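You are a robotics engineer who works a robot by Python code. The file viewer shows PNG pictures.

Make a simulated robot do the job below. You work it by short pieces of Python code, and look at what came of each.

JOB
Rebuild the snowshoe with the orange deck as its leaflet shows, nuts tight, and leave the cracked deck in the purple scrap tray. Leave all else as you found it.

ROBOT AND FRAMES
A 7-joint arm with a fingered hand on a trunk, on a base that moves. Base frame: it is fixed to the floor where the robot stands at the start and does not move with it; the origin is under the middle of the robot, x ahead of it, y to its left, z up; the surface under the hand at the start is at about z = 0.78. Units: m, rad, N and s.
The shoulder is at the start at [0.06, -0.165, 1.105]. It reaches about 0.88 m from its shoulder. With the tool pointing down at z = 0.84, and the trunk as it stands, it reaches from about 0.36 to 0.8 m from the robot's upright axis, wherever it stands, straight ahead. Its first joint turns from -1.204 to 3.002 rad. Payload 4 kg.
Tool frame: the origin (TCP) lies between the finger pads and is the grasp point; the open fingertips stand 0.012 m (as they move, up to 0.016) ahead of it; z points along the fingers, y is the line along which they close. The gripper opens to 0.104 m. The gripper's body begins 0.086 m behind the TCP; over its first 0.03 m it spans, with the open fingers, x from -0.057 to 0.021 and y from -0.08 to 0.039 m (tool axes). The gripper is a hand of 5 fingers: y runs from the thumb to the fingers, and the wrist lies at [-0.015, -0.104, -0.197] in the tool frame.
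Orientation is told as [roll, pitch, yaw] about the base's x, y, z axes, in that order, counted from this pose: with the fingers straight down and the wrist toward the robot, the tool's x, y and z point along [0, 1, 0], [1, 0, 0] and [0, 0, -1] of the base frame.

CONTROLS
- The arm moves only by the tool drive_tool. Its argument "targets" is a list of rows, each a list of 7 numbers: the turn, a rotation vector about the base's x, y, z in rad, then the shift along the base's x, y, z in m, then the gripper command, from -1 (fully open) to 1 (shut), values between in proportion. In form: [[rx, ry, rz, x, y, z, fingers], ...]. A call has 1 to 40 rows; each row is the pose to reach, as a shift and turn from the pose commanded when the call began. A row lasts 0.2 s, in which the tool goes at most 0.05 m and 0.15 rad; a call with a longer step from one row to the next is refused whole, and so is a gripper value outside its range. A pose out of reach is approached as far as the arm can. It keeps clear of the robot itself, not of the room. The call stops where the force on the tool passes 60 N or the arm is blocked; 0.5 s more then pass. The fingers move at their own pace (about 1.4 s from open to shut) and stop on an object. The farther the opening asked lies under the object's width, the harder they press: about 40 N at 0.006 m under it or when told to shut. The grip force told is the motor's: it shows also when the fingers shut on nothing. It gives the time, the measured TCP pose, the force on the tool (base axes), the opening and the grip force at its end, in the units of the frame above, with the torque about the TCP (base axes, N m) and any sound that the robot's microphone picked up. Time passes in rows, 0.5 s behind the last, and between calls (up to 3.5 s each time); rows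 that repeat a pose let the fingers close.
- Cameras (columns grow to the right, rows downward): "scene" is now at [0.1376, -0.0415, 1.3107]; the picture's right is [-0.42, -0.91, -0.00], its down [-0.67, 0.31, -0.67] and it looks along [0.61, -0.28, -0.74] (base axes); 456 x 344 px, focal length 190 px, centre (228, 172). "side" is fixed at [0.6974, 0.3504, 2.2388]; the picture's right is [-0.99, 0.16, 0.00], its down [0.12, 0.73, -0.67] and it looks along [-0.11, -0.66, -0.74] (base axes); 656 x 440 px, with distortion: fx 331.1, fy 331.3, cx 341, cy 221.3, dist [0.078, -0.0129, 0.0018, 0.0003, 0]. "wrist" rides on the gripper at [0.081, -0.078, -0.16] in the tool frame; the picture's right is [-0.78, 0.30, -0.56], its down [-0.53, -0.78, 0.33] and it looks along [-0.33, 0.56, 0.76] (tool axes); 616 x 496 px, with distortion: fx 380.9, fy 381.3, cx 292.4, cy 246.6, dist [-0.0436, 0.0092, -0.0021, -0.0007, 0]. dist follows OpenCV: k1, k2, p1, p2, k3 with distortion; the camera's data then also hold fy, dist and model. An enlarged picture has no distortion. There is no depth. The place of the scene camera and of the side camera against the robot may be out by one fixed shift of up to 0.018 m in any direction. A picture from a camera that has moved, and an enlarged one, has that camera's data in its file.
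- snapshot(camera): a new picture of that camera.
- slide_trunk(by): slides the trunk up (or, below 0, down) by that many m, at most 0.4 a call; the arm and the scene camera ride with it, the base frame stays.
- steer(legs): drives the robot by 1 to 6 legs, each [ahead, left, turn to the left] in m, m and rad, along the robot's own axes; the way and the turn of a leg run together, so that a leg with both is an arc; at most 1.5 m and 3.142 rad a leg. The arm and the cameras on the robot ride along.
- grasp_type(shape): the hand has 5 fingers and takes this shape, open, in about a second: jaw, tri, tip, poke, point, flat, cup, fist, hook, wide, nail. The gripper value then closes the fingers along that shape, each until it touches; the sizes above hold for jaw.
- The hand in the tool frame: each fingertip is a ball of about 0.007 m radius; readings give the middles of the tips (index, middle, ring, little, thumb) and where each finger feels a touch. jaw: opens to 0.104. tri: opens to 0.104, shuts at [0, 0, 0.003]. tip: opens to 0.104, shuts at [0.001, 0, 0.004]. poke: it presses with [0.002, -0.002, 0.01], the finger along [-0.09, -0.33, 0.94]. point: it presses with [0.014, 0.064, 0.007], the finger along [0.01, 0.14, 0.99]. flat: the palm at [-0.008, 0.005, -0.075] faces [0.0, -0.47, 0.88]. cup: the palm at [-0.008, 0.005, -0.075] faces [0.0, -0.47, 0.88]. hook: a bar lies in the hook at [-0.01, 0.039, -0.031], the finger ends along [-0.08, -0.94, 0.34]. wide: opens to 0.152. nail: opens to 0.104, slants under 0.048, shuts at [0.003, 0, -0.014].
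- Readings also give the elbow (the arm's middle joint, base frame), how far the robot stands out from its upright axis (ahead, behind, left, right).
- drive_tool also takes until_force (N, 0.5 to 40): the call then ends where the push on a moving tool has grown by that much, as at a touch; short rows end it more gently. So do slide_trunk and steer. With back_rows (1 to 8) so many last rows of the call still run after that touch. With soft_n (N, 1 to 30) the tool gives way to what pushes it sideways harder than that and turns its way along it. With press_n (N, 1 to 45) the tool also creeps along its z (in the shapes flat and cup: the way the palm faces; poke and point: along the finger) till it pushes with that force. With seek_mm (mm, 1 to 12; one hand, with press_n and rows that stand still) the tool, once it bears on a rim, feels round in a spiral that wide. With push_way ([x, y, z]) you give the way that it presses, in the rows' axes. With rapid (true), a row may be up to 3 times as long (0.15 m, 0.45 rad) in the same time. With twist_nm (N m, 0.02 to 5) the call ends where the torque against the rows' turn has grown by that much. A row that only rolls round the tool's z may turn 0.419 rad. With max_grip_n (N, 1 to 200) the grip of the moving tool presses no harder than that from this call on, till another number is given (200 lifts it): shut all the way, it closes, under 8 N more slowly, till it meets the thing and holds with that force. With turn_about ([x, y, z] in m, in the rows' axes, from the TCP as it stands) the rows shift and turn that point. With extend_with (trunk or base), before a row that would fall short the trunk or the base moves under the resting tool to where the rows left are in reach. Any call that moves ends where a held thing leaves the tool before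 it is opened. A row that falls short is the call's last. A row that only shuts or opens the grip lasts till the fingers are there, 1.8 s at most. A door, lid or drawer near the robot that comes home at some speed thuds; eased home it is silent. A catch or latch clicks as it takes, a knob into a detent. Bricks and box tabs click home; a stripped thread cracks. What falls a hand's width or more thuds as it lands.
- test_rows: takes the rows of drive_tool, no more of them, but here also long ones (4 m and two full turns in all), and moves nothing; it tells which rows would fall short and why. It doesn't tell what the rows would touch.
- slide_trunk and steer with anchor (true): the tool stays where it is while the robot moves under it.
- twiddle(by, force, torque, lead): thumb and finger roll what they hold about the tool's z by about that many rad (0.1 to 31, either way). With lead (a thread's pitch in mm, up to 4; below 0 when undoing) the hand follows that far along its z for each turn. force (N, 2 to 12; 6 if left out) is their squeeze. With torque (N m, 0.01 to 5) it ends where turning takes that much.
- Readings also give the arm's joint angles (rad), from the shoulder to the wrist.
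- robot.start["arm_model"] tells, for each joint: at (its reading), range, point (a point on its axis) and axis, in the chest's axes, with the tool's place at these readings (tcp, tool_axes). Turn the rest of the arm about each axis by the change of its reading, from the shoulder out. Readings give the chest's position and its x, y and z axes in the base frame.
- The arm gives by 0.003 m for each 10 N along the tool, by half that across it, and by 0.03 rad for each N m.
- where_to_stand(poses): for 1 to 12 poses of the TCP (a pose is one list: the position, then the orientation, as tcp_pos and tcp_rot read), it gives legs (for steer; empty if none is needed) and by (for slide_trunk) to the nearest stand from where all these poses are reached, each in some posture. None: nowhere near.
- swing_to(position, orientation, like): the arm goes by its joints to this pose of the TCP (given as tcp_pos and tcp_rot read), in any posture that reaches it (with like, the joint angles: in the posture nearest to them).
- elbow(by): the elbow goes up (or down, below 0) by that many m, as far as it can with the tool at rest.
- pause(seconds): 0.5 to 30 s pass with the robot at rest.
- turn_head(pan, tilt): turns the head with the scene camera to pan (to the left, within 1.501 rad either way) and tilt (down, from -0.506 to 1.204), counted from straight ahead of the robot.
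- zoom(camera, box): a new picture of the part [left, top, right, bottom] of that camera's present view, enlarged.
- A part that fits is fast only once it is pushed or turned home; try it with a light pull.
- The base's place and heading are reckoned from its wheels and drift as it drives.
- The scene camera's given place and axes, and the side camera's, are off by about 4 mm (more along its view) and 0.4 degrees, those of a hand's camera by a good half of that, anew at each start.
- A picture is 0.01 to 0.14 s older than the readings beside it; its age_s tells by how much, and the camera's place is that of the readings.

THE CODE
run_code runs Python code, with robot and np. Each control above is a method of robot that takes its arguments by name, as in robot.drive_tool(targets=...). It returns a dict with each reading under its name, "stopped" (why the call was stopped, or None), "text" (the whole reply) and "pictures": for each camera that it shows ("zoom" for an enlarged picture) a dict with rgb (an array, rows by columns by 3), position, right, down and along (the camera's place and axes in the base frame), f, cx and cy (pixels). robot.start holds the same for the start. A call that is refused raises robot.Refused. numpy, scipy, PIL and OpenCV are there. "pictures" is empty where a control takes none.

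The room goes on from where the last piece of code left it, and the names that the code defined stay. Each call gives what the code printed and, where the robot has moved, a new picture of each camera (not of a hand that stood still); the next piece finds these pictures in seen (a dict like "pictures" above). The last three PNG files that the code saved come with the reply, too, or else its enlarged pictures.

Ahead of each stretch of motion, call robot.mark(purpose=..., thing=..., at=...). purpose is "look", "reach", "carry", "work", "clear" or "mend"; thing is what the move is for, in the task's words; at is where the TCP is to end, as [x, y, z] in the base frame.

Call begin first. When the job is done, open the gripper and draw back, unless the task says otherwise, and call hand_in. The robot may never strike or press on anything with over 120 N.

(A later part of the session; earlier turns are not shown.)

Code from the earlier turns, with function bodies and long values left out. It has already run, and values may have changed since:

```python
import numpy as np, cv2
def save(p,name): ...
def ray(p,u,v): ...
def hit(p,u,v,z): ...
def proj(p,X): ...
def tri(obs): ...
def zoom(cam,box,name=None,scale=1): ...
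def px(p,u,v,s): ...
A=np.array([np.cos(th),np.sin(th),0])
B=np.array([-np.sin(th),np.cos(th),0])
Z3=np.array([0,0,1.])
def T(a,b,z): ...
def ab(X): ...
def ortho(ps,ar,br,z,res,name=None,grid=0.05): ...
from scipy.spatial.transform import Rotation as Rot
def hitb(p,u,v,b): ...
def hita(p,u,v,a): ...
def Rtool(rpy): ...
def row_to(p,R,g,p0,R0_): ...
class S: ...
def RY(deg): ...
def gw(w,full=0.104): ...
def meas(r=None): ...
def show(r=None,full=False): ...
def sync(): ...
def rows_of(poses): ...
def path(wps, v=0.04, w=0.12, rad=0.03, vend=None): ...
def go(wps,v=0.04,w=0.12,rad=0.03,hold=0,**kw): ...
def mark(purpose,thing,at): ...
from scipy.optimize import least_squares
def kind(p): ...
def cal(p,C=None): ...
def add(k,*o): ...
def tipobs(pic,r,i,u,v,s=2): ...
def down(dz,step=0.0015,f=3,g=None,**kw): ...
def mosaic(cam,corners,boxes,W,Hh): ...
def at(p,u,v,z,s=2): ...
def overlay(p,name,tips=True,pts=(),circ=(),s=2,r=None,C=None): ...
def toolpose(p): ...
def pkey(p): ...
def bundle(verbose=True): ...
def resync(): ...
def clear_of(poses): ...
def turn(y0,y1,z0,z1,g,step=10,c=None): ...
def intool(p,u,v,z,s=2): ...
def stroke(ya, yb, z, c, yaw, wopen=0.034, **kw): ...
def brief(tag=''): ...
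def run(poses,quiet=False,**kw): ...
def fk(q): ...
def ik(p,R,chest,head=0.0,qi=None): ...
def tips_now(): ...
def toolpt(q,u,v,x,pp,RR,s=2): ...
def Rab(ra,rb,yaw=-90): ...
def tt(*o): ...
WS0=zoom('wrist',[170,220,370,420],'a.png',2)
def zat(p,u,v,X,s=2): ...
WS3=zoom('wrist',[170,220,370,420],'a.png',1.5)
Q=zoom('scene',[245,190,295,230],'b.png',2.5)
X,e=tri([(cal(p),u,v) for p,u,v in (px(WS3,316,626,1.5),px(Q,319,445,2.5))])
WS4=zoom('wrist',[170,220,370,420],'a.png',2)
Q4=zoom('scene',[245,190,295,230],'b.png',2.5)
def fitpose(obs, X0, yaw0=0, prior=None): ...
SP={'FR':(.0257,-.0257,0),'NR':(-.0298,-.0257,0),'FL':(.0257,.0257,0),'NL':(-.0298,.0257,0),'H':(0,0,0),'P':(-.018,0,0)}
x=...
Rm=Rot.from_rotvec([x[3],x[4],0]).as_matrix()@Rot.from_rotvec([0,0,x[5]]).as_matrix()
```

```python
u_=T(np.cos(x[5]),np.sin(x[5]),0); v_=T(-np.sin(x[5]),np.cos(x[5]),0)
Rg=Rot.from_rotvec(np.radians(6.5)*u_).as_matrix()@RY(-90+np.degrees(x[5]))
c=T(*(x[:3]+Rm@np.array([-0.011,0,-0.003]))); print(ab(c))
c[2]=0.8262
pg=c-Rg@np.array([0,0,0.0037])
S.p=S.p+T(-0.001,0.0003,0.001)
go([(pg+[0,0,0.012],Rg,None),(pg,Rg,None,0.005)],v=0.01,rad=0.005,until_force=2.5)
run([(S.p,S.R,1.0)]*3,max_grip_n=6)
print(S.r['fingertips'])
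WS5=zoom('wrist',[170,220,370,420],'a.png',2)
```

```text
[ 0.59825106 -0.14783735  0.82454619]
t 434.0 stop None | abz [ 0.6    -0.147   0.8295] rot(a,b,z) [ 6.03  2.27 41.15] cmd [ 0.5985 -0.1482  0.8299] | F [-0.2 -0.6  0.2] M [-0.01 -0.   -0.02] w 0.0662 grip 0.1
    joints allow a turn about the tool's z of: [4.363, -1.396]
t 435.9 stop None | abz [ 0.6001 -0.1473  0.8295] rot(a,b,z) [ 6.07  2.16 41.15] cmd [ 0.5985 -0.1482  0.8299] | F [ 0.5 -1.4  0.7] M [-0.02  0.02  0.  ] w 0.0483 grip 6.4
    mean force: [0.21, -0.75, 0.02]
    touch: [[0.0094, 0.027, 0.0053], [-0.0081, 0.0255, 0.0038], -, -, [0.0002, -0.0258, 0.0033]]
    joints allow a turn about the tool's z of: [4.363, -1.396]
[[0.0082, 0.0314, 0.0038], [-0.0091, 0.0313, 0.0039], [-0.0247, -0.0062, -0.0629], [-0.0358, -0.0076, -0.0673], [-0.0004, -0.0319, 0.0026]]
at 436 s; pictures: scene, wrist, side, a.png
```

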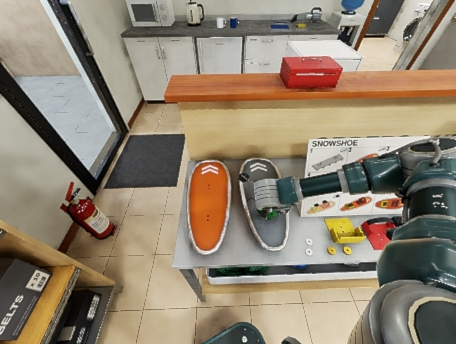

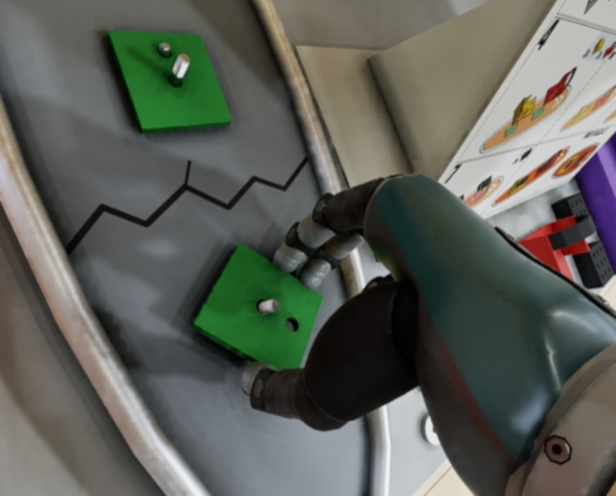

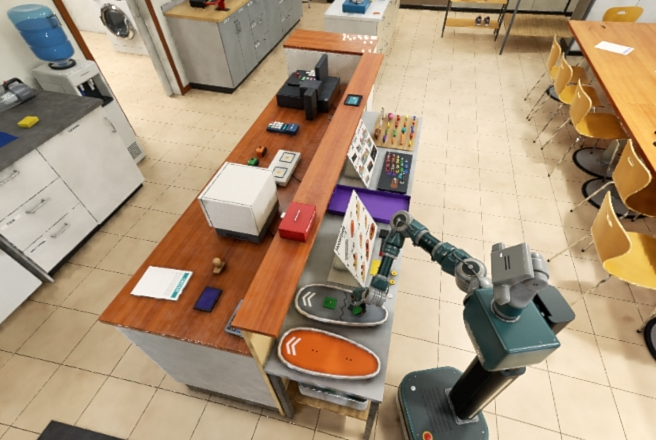

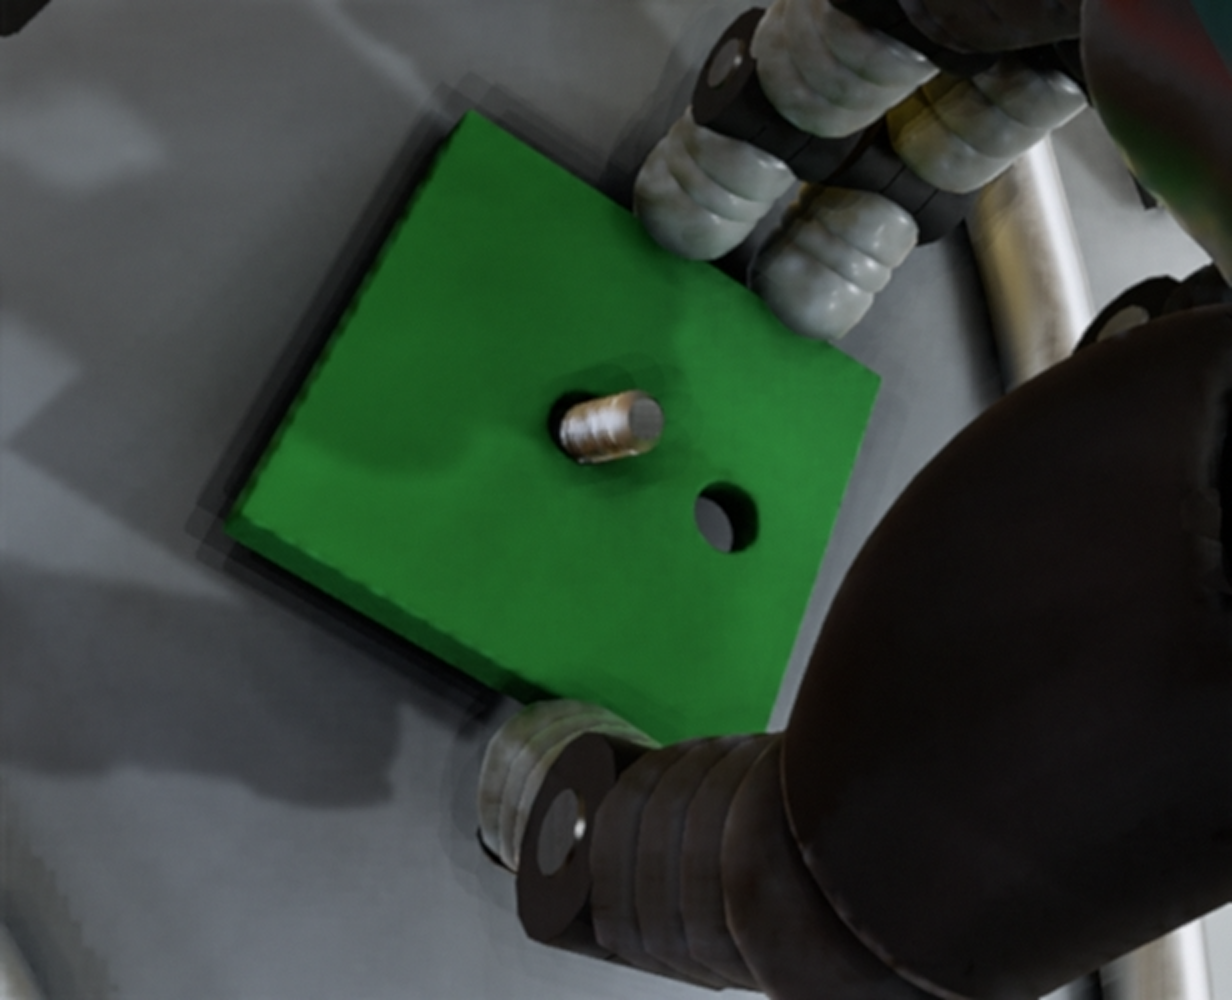

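```python
x5=fitpose([(WS5,471,110,2,SP['FR']),(WS5,881,377,2,SP['NR']),(WS5,242,515,2,SP['FL']),(WS5,727,517,2,SP['P']),(WS5,581,428,2,SP['H'])],x[:3],41)
tv=T(x5[3]+x[3],x5[4]+x[4],0)/2
hc=T(*x5[:3])-[0,0,0.0028]+(S.p-toolpose(WS5)[0])
ps=[]
for i in range(1,5):
    Rd=Rot.from_rotvec(-tv*i/4).as_matrix(); ps.append((hc+Rd@(S.p-hc)+[0,0,0.0009*i],Rd@S.R,1.0))
pl,Rl,_=ps[-1]
ps+=[(pl+[0,0,dz],Rl,1.0) for dz in (0.002,0.004,0.007,0.010,0.013,0.016,0.02,0.024)]
mark('carry','rear green spacer',T(0.503,-0.274,0.794))
run(ps,until_force=4)
WS6=zoom('wrist',[170,220,370,420],'a.png',2)
```

```text
origin [ 0.6079 -0.1382  0.8267] tilt a,b / yaw [ 4.06 11.17 37.6 ] rms mm 0.062
t 438.7 stop None | abz [ 0.5981 -0.1485  0.8554] rot(a,b,z) [-1.43 -7.3  41.52] cmd [ 0.5975 -0.1478  0.8561] | F [-0.2 -0.7  0.6] M [0.   0.02 0.03] w 0.0477 grip 6.3
    touch: [[0.0099, 0.026, 0.006], [-0.0076, 0.0246, 0.0034], -, -, [-0.0011, -0.0257, 0.0033]]
    joints allow a turn about the tool's z of: [4.189, -0.349]
at 439 s; pictures: scene, wrist, side, a.png
```

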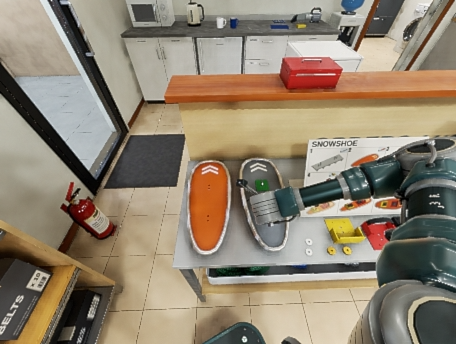

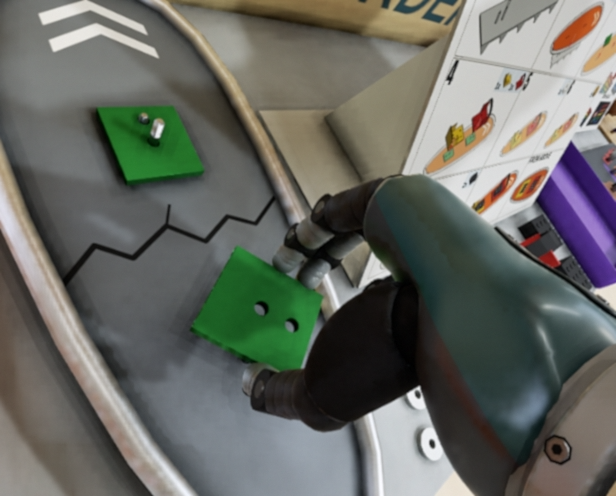

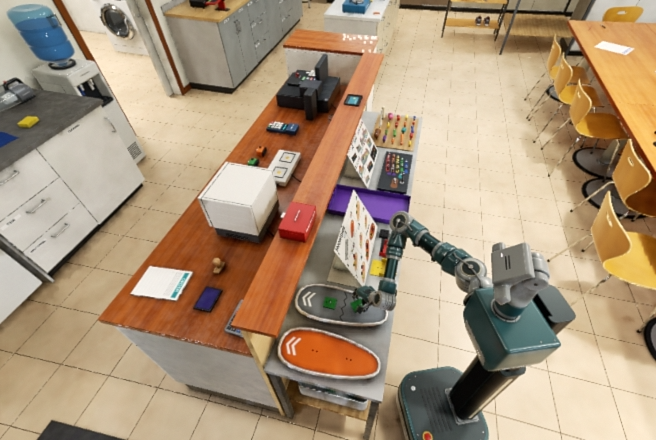

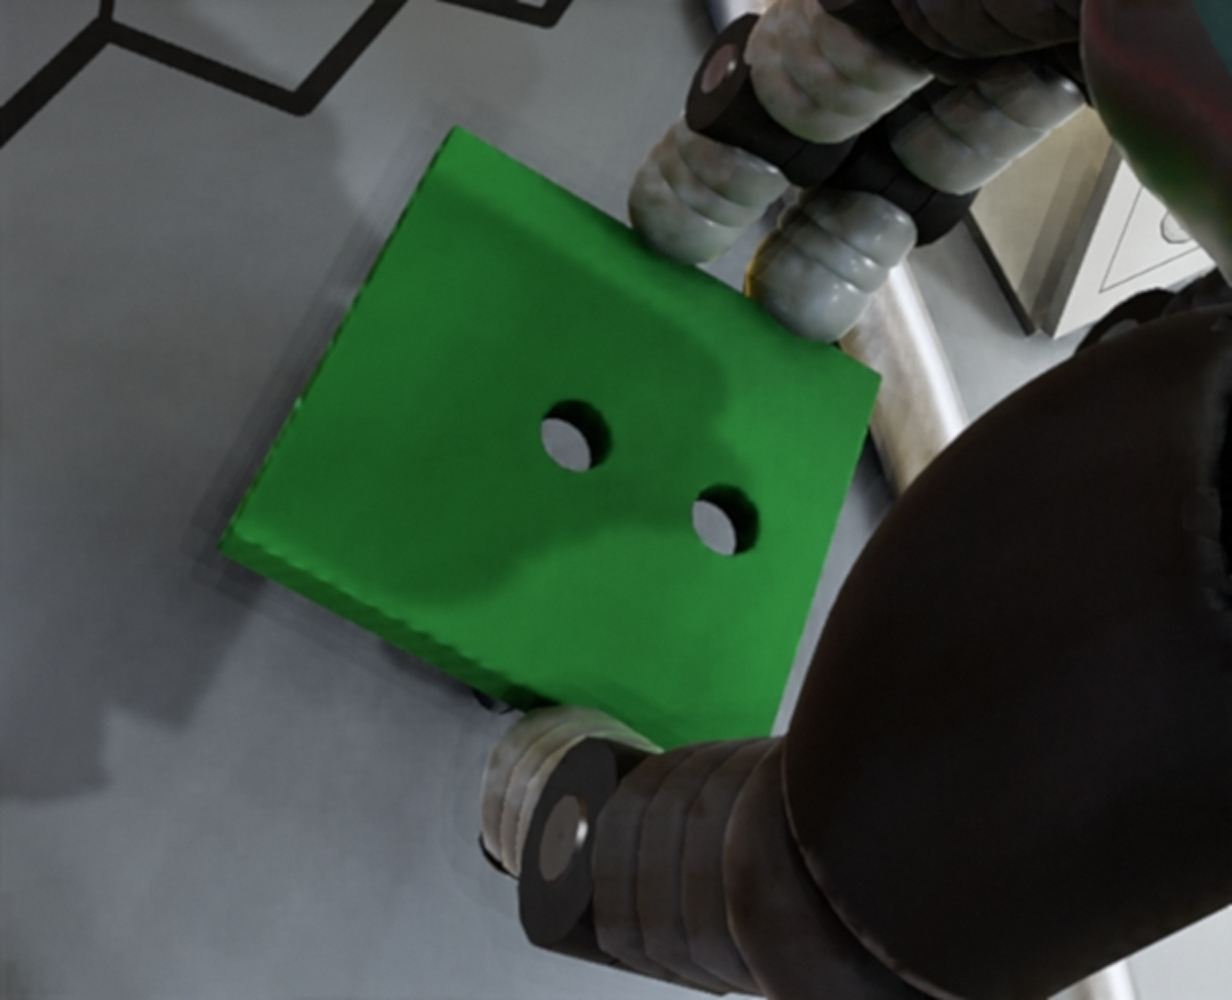

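```python
x6=fitpose([(WS6,456,125,2,SP['FR']),(WS6,882,376,2,SP['NR']),(WS6,236,531,2,SP['FL']),(WS6,726,520,2,SP['P']),(WS6,576,436,2,SP['H'])],[.606,-.14,.85],41)
MT=np.array([A,B,Z3]).T
def Rof(x): return MT@(Rot.from_rotvec([x[3],x[4],0]).as_matrix()@Rot.from_rotvec([0,0,x[5]]).as_matrix())@MT.T
def hand_for(x,pic,target,Rt=np.eye(3)):
    # hand pose that puts the held part (fitted pose x in picture pic) at target origin with turn Rt
    pp,RR=toolpose(pic); Rd=Rt@Rof(x).T
    return target+Rd@(pp-T(*x[:3])),Rd@RR
ph,Rh=hand_for(x6,WS6,T(0.4665,-0.3355,0.7972))
print(ab(ph),np.degrees(ab(Rot.from_matrix(Rh@RY(-90).T).as_rotvec())))
wps=[(S.p+T(-0.02,-0.03,0.012),None,None,0.02),(T(0.51,-0.27,0.86),Rh,None,0.03),(ph+[0,0,0.04],Rh,None,0.03),(ph+[0,0,0.008],Rh,None,0.012)]
t=robot.test_rows(targets=rows_of(path(wps,rad=0.03)))['text']; print(t)
assert t.startswith('every')
go(wps,rad=0.03)
WS7=zoom('wrist',[170,200,390,420],'a.png',2)
Q=zoom('scene',[300,225,365,275],'b.png',2)
```

```text
origin [ 0.6071 -0.139   0.8524] tilt a,b / yaw [-0.89  2.58 38.59] rms mm 0.058
[ 0.45450258 -0.33603675  0.79883796] [-4.68260561 -9.0229464   3.19211712]
every row is in reach
fingertips at the last pose, as now bent (base frame): [[0.289, -0.518, 0.806], [0.273, -0.512, 0.803], [0.262, -0.464, 0.865], [0.25, -0.459, 0.87], [0.302, -0.456, 0.8]]
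t 441.7 stop None | abz [ 0.4555 -0.3349  0.8062] rot(a,b,z) [-4.57 -9.11  3.35] cmd [ 0.4545 -0.336   0.8068] | F [ 0.6  0.  -0.4] M [-0.01 -0.04  0.01] w 0.0466 grip 6.0
    touch: [[0.01, 0.0265, 0.0073], [-0.0078, 0.0248, 0.0041], -, -, [-0.0013, -0.0263, 0.0041]]
    joints allow a turn about the tool's z of: [4.363, -0.175]
at 442 s; pictures: scene, wrist, side, a.png, b.png
```

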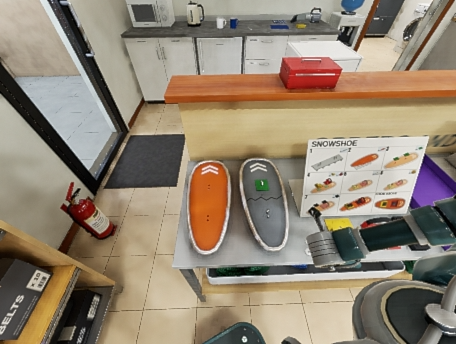

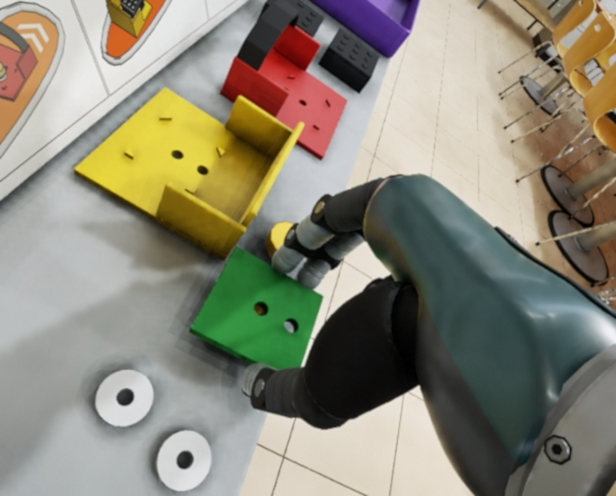

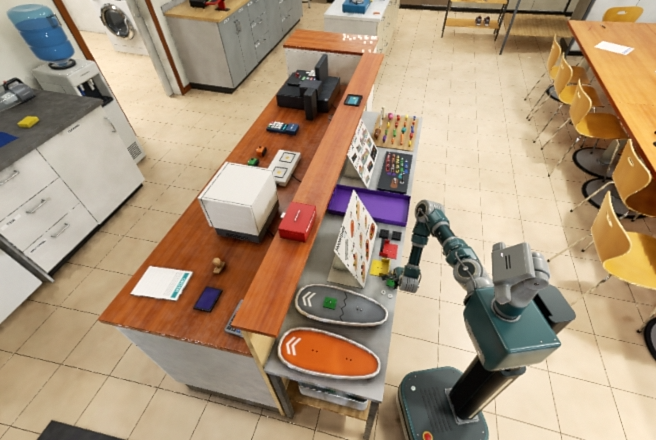

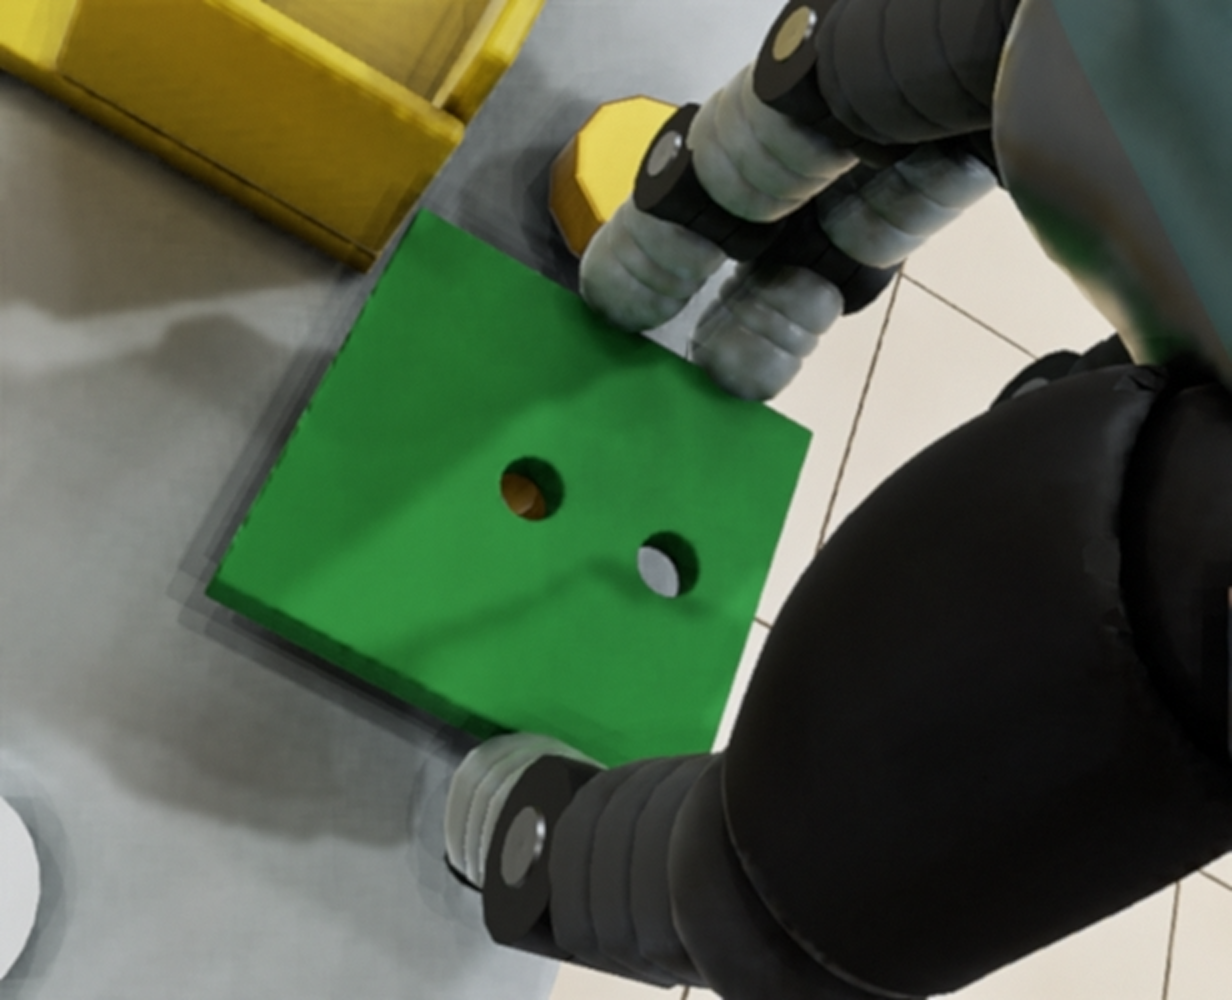

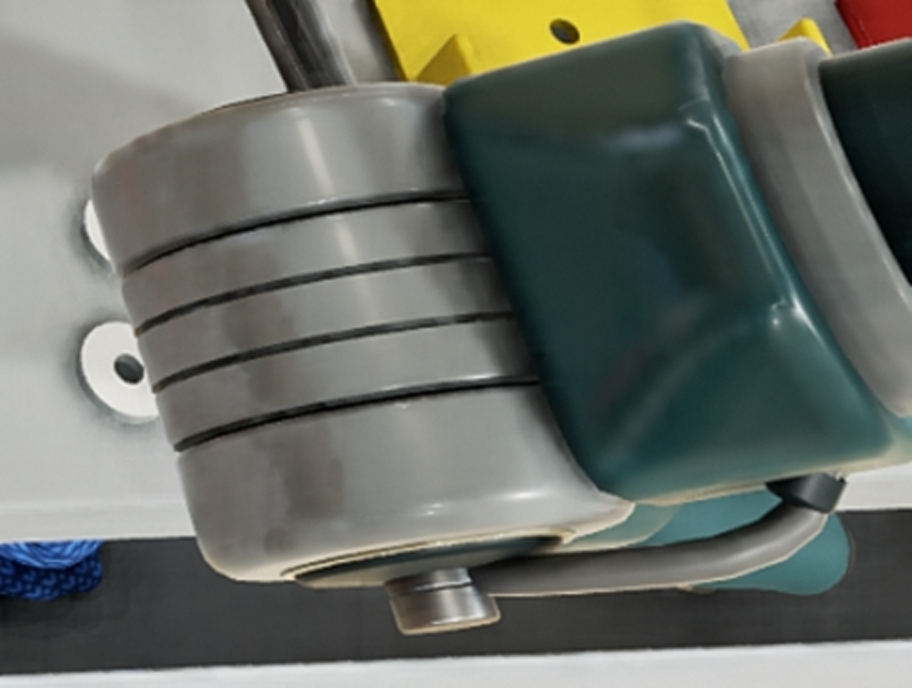

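```python
x7=fitpose([(WS7,421,208,2,SP['FR']),(WS7,813,432,2,SP['NR']),(WS7,222,577,2,SP['FL']),(WS7,668,565,2,SP['P']),(WS7,533,488,2,SP['H'])],[.466,-.335,.805],0)
print('yellow corner',at(WS7,366,270,0.7815))
Wf=zoom('wrist',[60,320,260,496],'a.png',1)
print(ab(toolpose(WS7)[0]))
```

```text
origin [ 0.4681 -0.3344  0.8032] tilt a,b / yaw [-0.06  0.92  0.29] rms mm 0.105
yellow corner [ 0.49486233 -0.36226628  0.7815    ]
[ 0.4560538  -0.33501422  0.805376  ]
at 442 s; pictures: a.png
```

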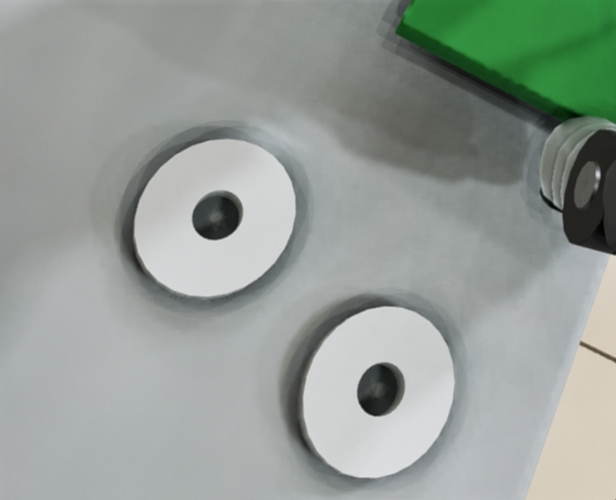

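```python
print(at(Wf,217,215,0.7865,1),at(Wf,381,389,0.7865,1))
down(0.0072,step=0.0012,f=2)
mark('clear','rear green spacer',S.p+[0,0,0.04])
run([(S.p,S.R,gw(w)) for w in (0.050,0.054,0.058,0.061)],quiet=True)
WS8=zoom('wrist',[170,200,390,420],'a.png',2)
```

```text
[ 0.50343766 -0.27398405  0.7865    ] [ 0.46861238 -0.26225947  0.7865    ]
t 443.8 stop stopped in row 6: the force on the tool changed by as much as was asked; the commanded pose now lies on the row's line, as far along as the tool got | abz [ 0.4557 -0.3346  0.8012] rot(a,b,z) [-4.7  -8.99  3.12] cmd [ 0.4545 -0.336   0.8012] | F [ 0.4 -0.1 -0.4] M [ 0.01 -0.01 -0.02] w 0.0466 grip 6.3
    touch: [[0.009, 0.0257, 0.0076], [-0.0087, 0.0245, 0.0039], -, -, [0.0002, -0.0254, 0.004]]
    joints allow a turn about the tool's z of: [4.189, -0.175]
    stopped in row 6: the force on the tool changed by as much as was asked; the commanded pose now lies on the row's line, as far along as the tool got
at 445 s; pictures: scene, wrist, side, a.png
```

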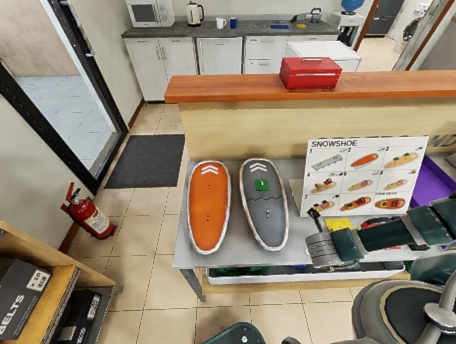

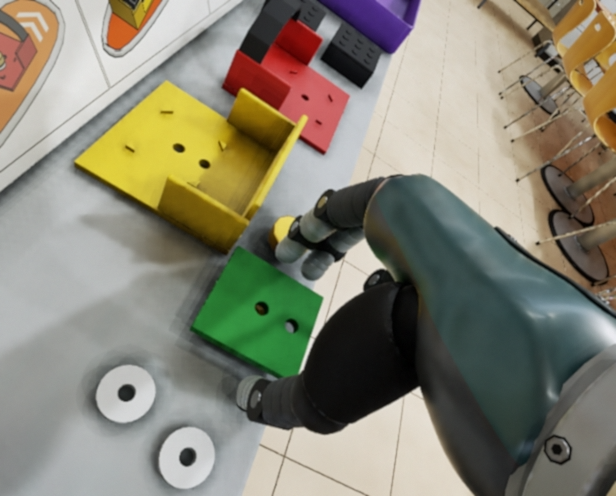

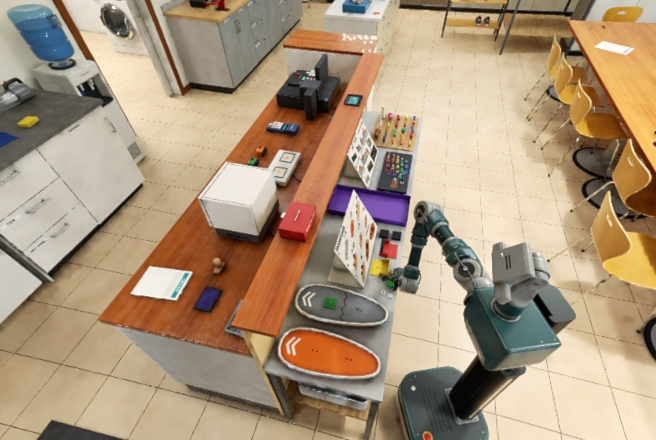

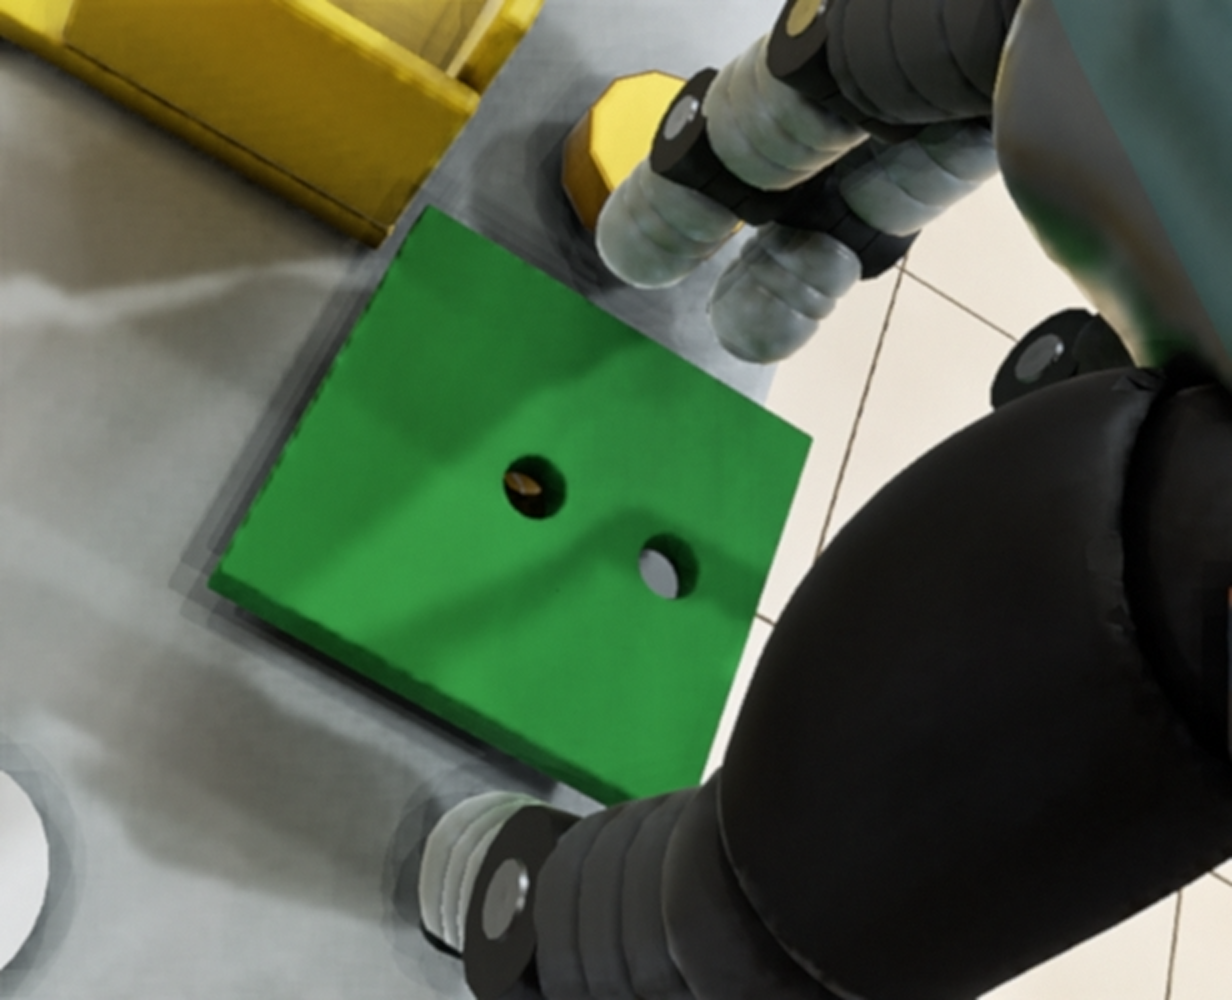

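```python
x8=fitpose([(WS8,428,205,2,SP['FR']),(WS8,813,438,2,SP['NR']),(WS8,224,570,2,SP['FL']),(WS8,668,566,2,SP['P']),(WS8,535,487,2,SP['H'])],[.466,-.335,.797],0)
go([(S.p+[0,0,0.04],None,None,0.02),(T(0.53,-0.25,0.875),RY(-90),None)],quiet=True)
mark('reach','front green spacer',T(0.736,-0.1403,0.807))
S.r=robot.grasp_type(shape='nail'); S.g=-1
go([(T(0.62,-0.17,0.88),None,gw(0.07)),(T(0.737,-0.1403,0.875),Rab(-0.7,0),gw(0.055)),(T(0.737,-0.1403,0.842),None,None,0.012)],rad=0.03,hold=2)
print(S.r['fingertips'])
```

```text
origin [ 0.4664 -0.3337  0.7993] tilt a,b / yaw [ 0.11 -0.24 -0.58] rms mm 0.071
t 451.9 stop None | abz [ 0.7401 -0.1409  0.8404] rot(a,b,z) [-0.92  0.   -0.34] cmd [ 0.737  -0.1403  0.842 ] | F [-0.2 -0.2  0.1] M [0.02 0.02 0.01] w 0.0547 grip 0.0
    mean force: [0.17, 0.05, -0.15]
    joints allow a turn about the tool's z of: [3.84, -2.094]
[[0.0002, 0.0338, -0.0091], [-0.0092, -0.0037, -0.0461], [-0.025, -0.0069, -0.0547], [-0.0359, -0.0082, -0.0621], [0.0006, -0.035, -0.0104]]
at 452 s; pictures: scene, wrist, side
```

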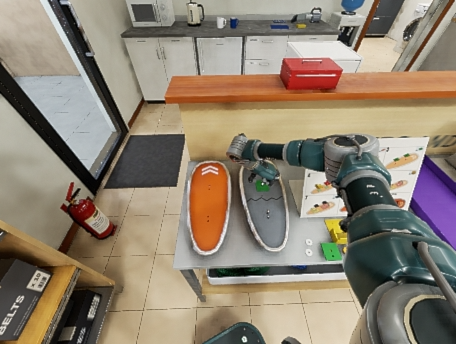

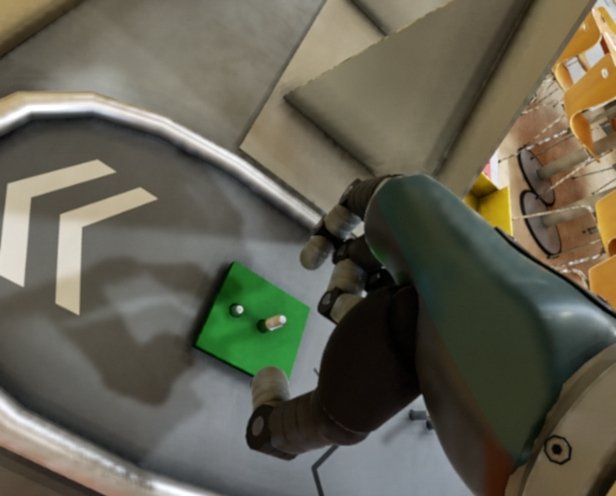

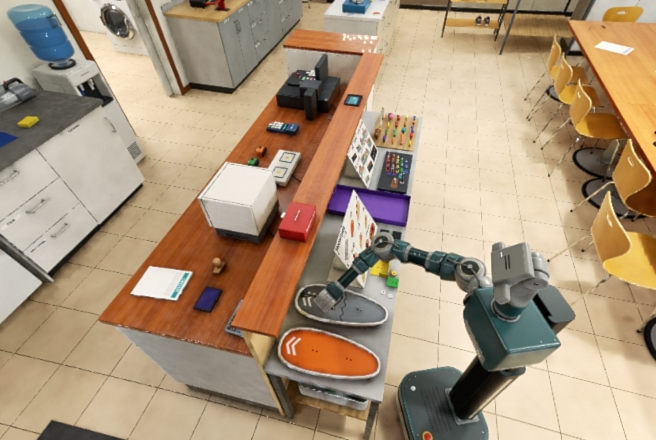

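```python
WF0=zoom('wrist',[170,200,390,420],'a.png',2); print(np.round(tips_now(),4),ab(toolpose(WF0)[0]))
Q=zoom('scene',[240,160,290,200],'b.png',2.5)
```

```text
[[ 0.7382 -0.1736  0.85  ]
 [ 0.7296 -0.1349  0.887 ]
 [ 0.7132 -0.132   0.895 ]
 [ 0.702  -0.1312  0.902 ]
 [ 0.7388 -0.105   0.85  ]] [ 0.73769209 -0.14043542  0.84027573]
at 452 s; pictures: scene, wrist, side, a.png, b.png
```

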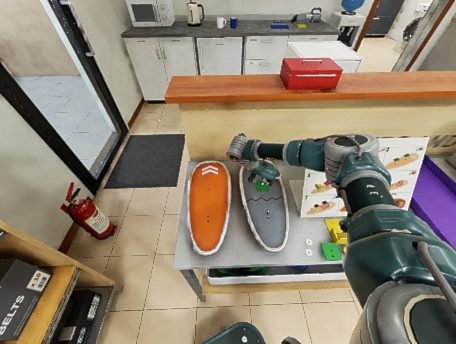

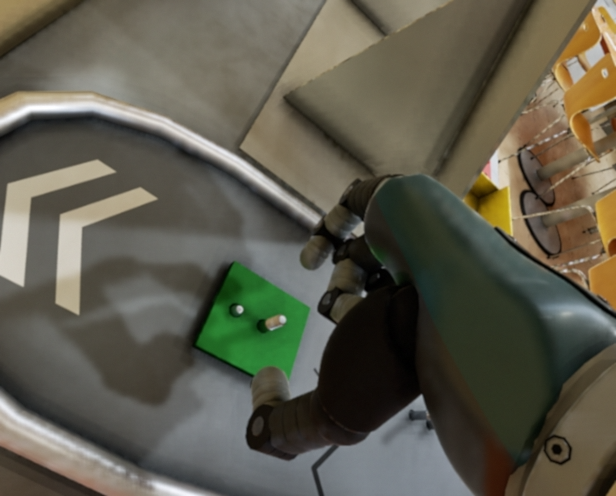

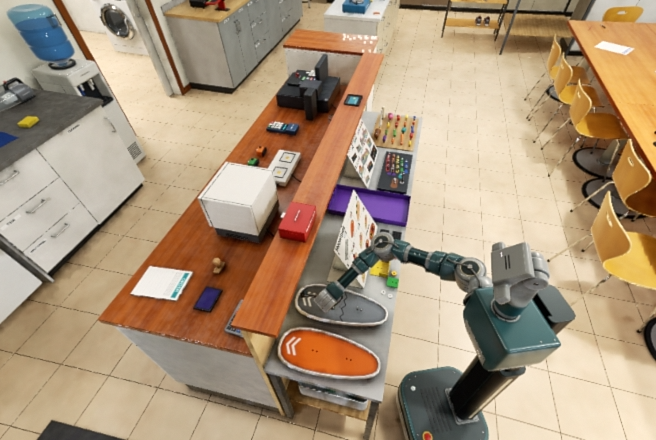

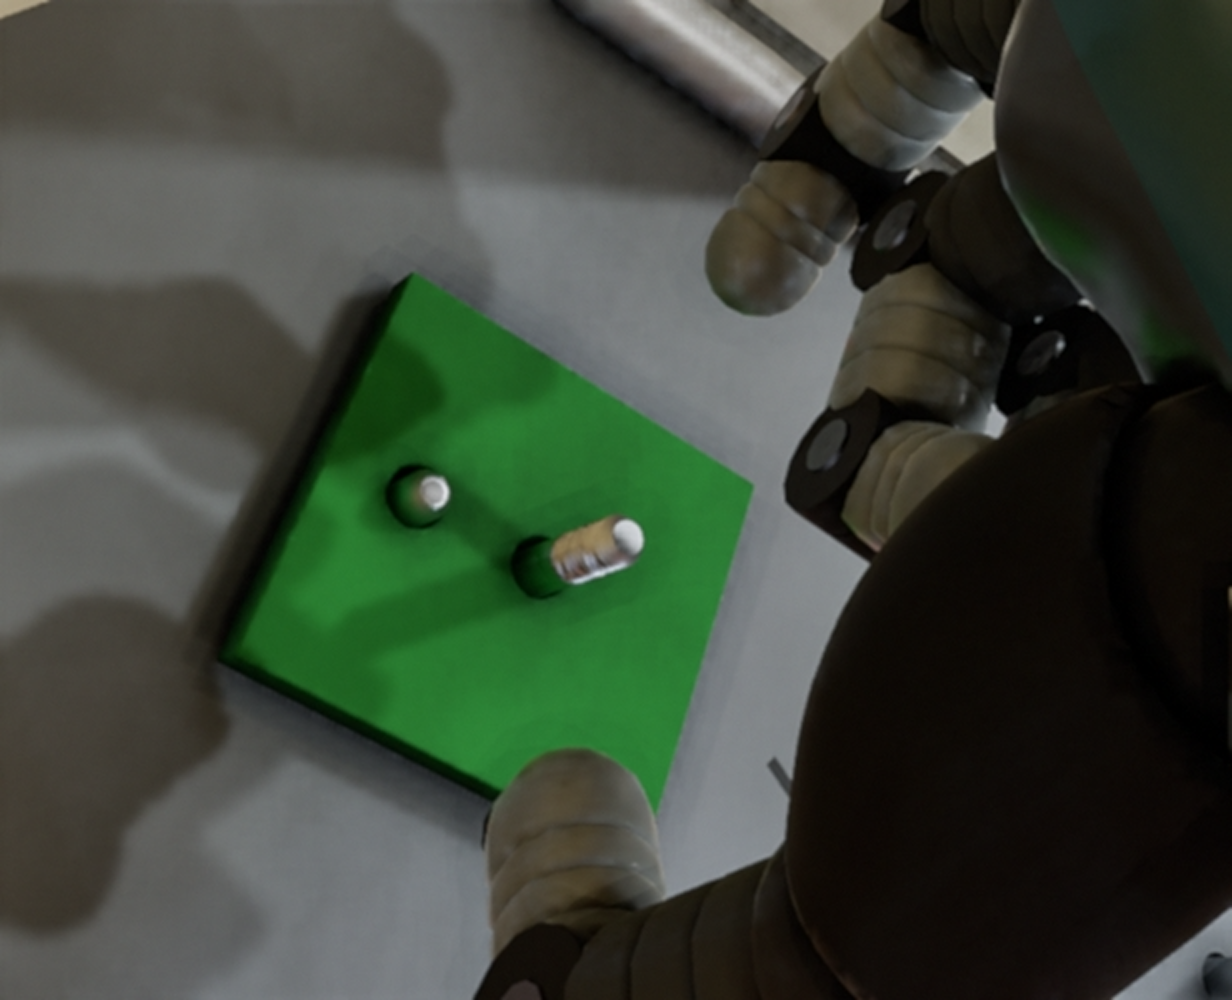

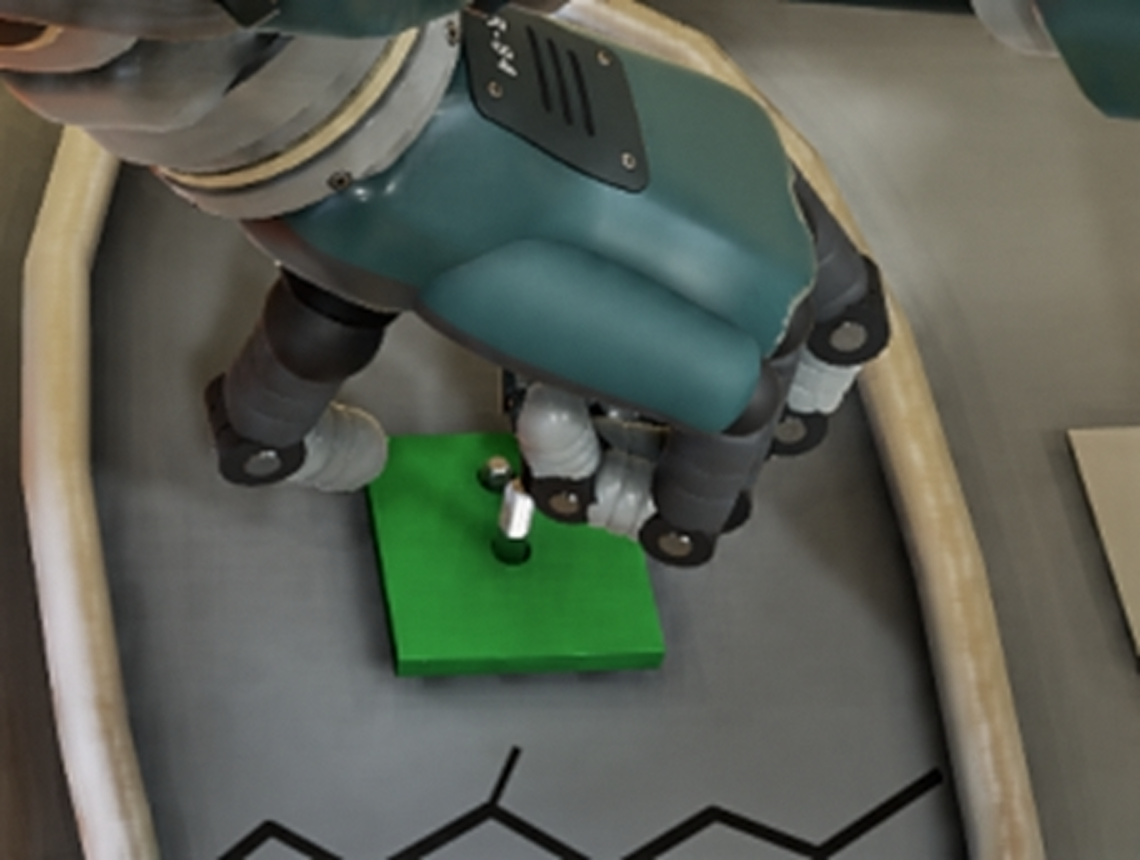

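```python
SF={'FR':(.0298,-.0257,0),'NR':(-.0257,-.0257,0),'FL':(.0298,.0257,0),'NL':(-.0257,.0257,0),'H':(0,0,0),'P':(.018,0,0)}
xf=fitpose([(WF0,413,272,2,SF['FR']),(WF0,754,485,2,SF['NR']),(WF0,235,652,2,SF['FL']),(WF0,417,496,2,SF['P']),(WF0,540,567,2,SF['H'])],[.738,-.14,.819],0)
print(at(WF0,628,538,0.8385))
off=S.p-toolpose(WF0)[0]; print(ab(off))
Rg=Rab(-0.2,-4,-90+0.3); TC=np.array([0.001,-0.0006,-0.0097])
cc=at(WF0,540,567,0.8193)
pg=T(cc[0]-0.002,cc[1],0.8235)-Rg@TC+off
go([(pg+[0,0,0.012],Rg,None),(pg,Rg,None,0.006)],v=0.01,rad=0.005,until_force=2.5)
pxy=S.p.copy(); Rk=S.R.copy()
run([(S.p,S.R,S.g)]*5+[(S.p,S.R,gw(0.0515))]*5+[(S.p,S.R,gw(0.048))]*5,press_n=4)
print(S.r['fingertips'])
WF1=zoom('wrist',[170,200,390,420],'a.png',2)
```

```text
origin [ 0.7378 -0.1399  0.8197] tilt a,b / yaw [ 0.51  0.25 -0.07] rms mm 0.078
[ 0.73708921 -0.13998158  0.8385    ]
[-0.00069209  0.00013542  0.00172427]
t 453.6 stop None | abz [ 0.7353 -0.1396  0.813 ] rot(a,b,z) [-0.34 -3.78  0.18] cmd [ 0.7345 -0.1406  0.8155] | F [-0.2  0.3 -0.3] M [ 0.02 -0.01  0.01] w 0.0547 grip 0.0
    joints allow a turn about the tool's z of: [3.84, -2.269]
t 457.0 stop None | abz [ 0.7361 -0.1399  0.8087] rot(a,b,z) [-0.45 -4.07  0.24] cmd [ 0.7361 -0.1399  0.8087] | F [-2.   0.6  4.5] M [-0.07 -0.03 -0.03] w 0.0528 grip 5.2
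    mean force: [-0.01, 0.17, 2.78]
    touch: [[0.0022, 0.0274, -0.0061], -, -, -, [-0.0009, -0.0273, -0.007]]
    joints allow a turn about the tool's z of: [3.84, -2.269]
[[0.0004, 0.0312, -0.0105], [-0.0088, -0.0037, -0.0561], [-0.025, -0.0062, -0.0636], [-0.036, -0.0077, -0.0675], [0.0002, -0.0318, -0.0112]]
at 457 s; pictures: scene, wrist, side, a.png
```

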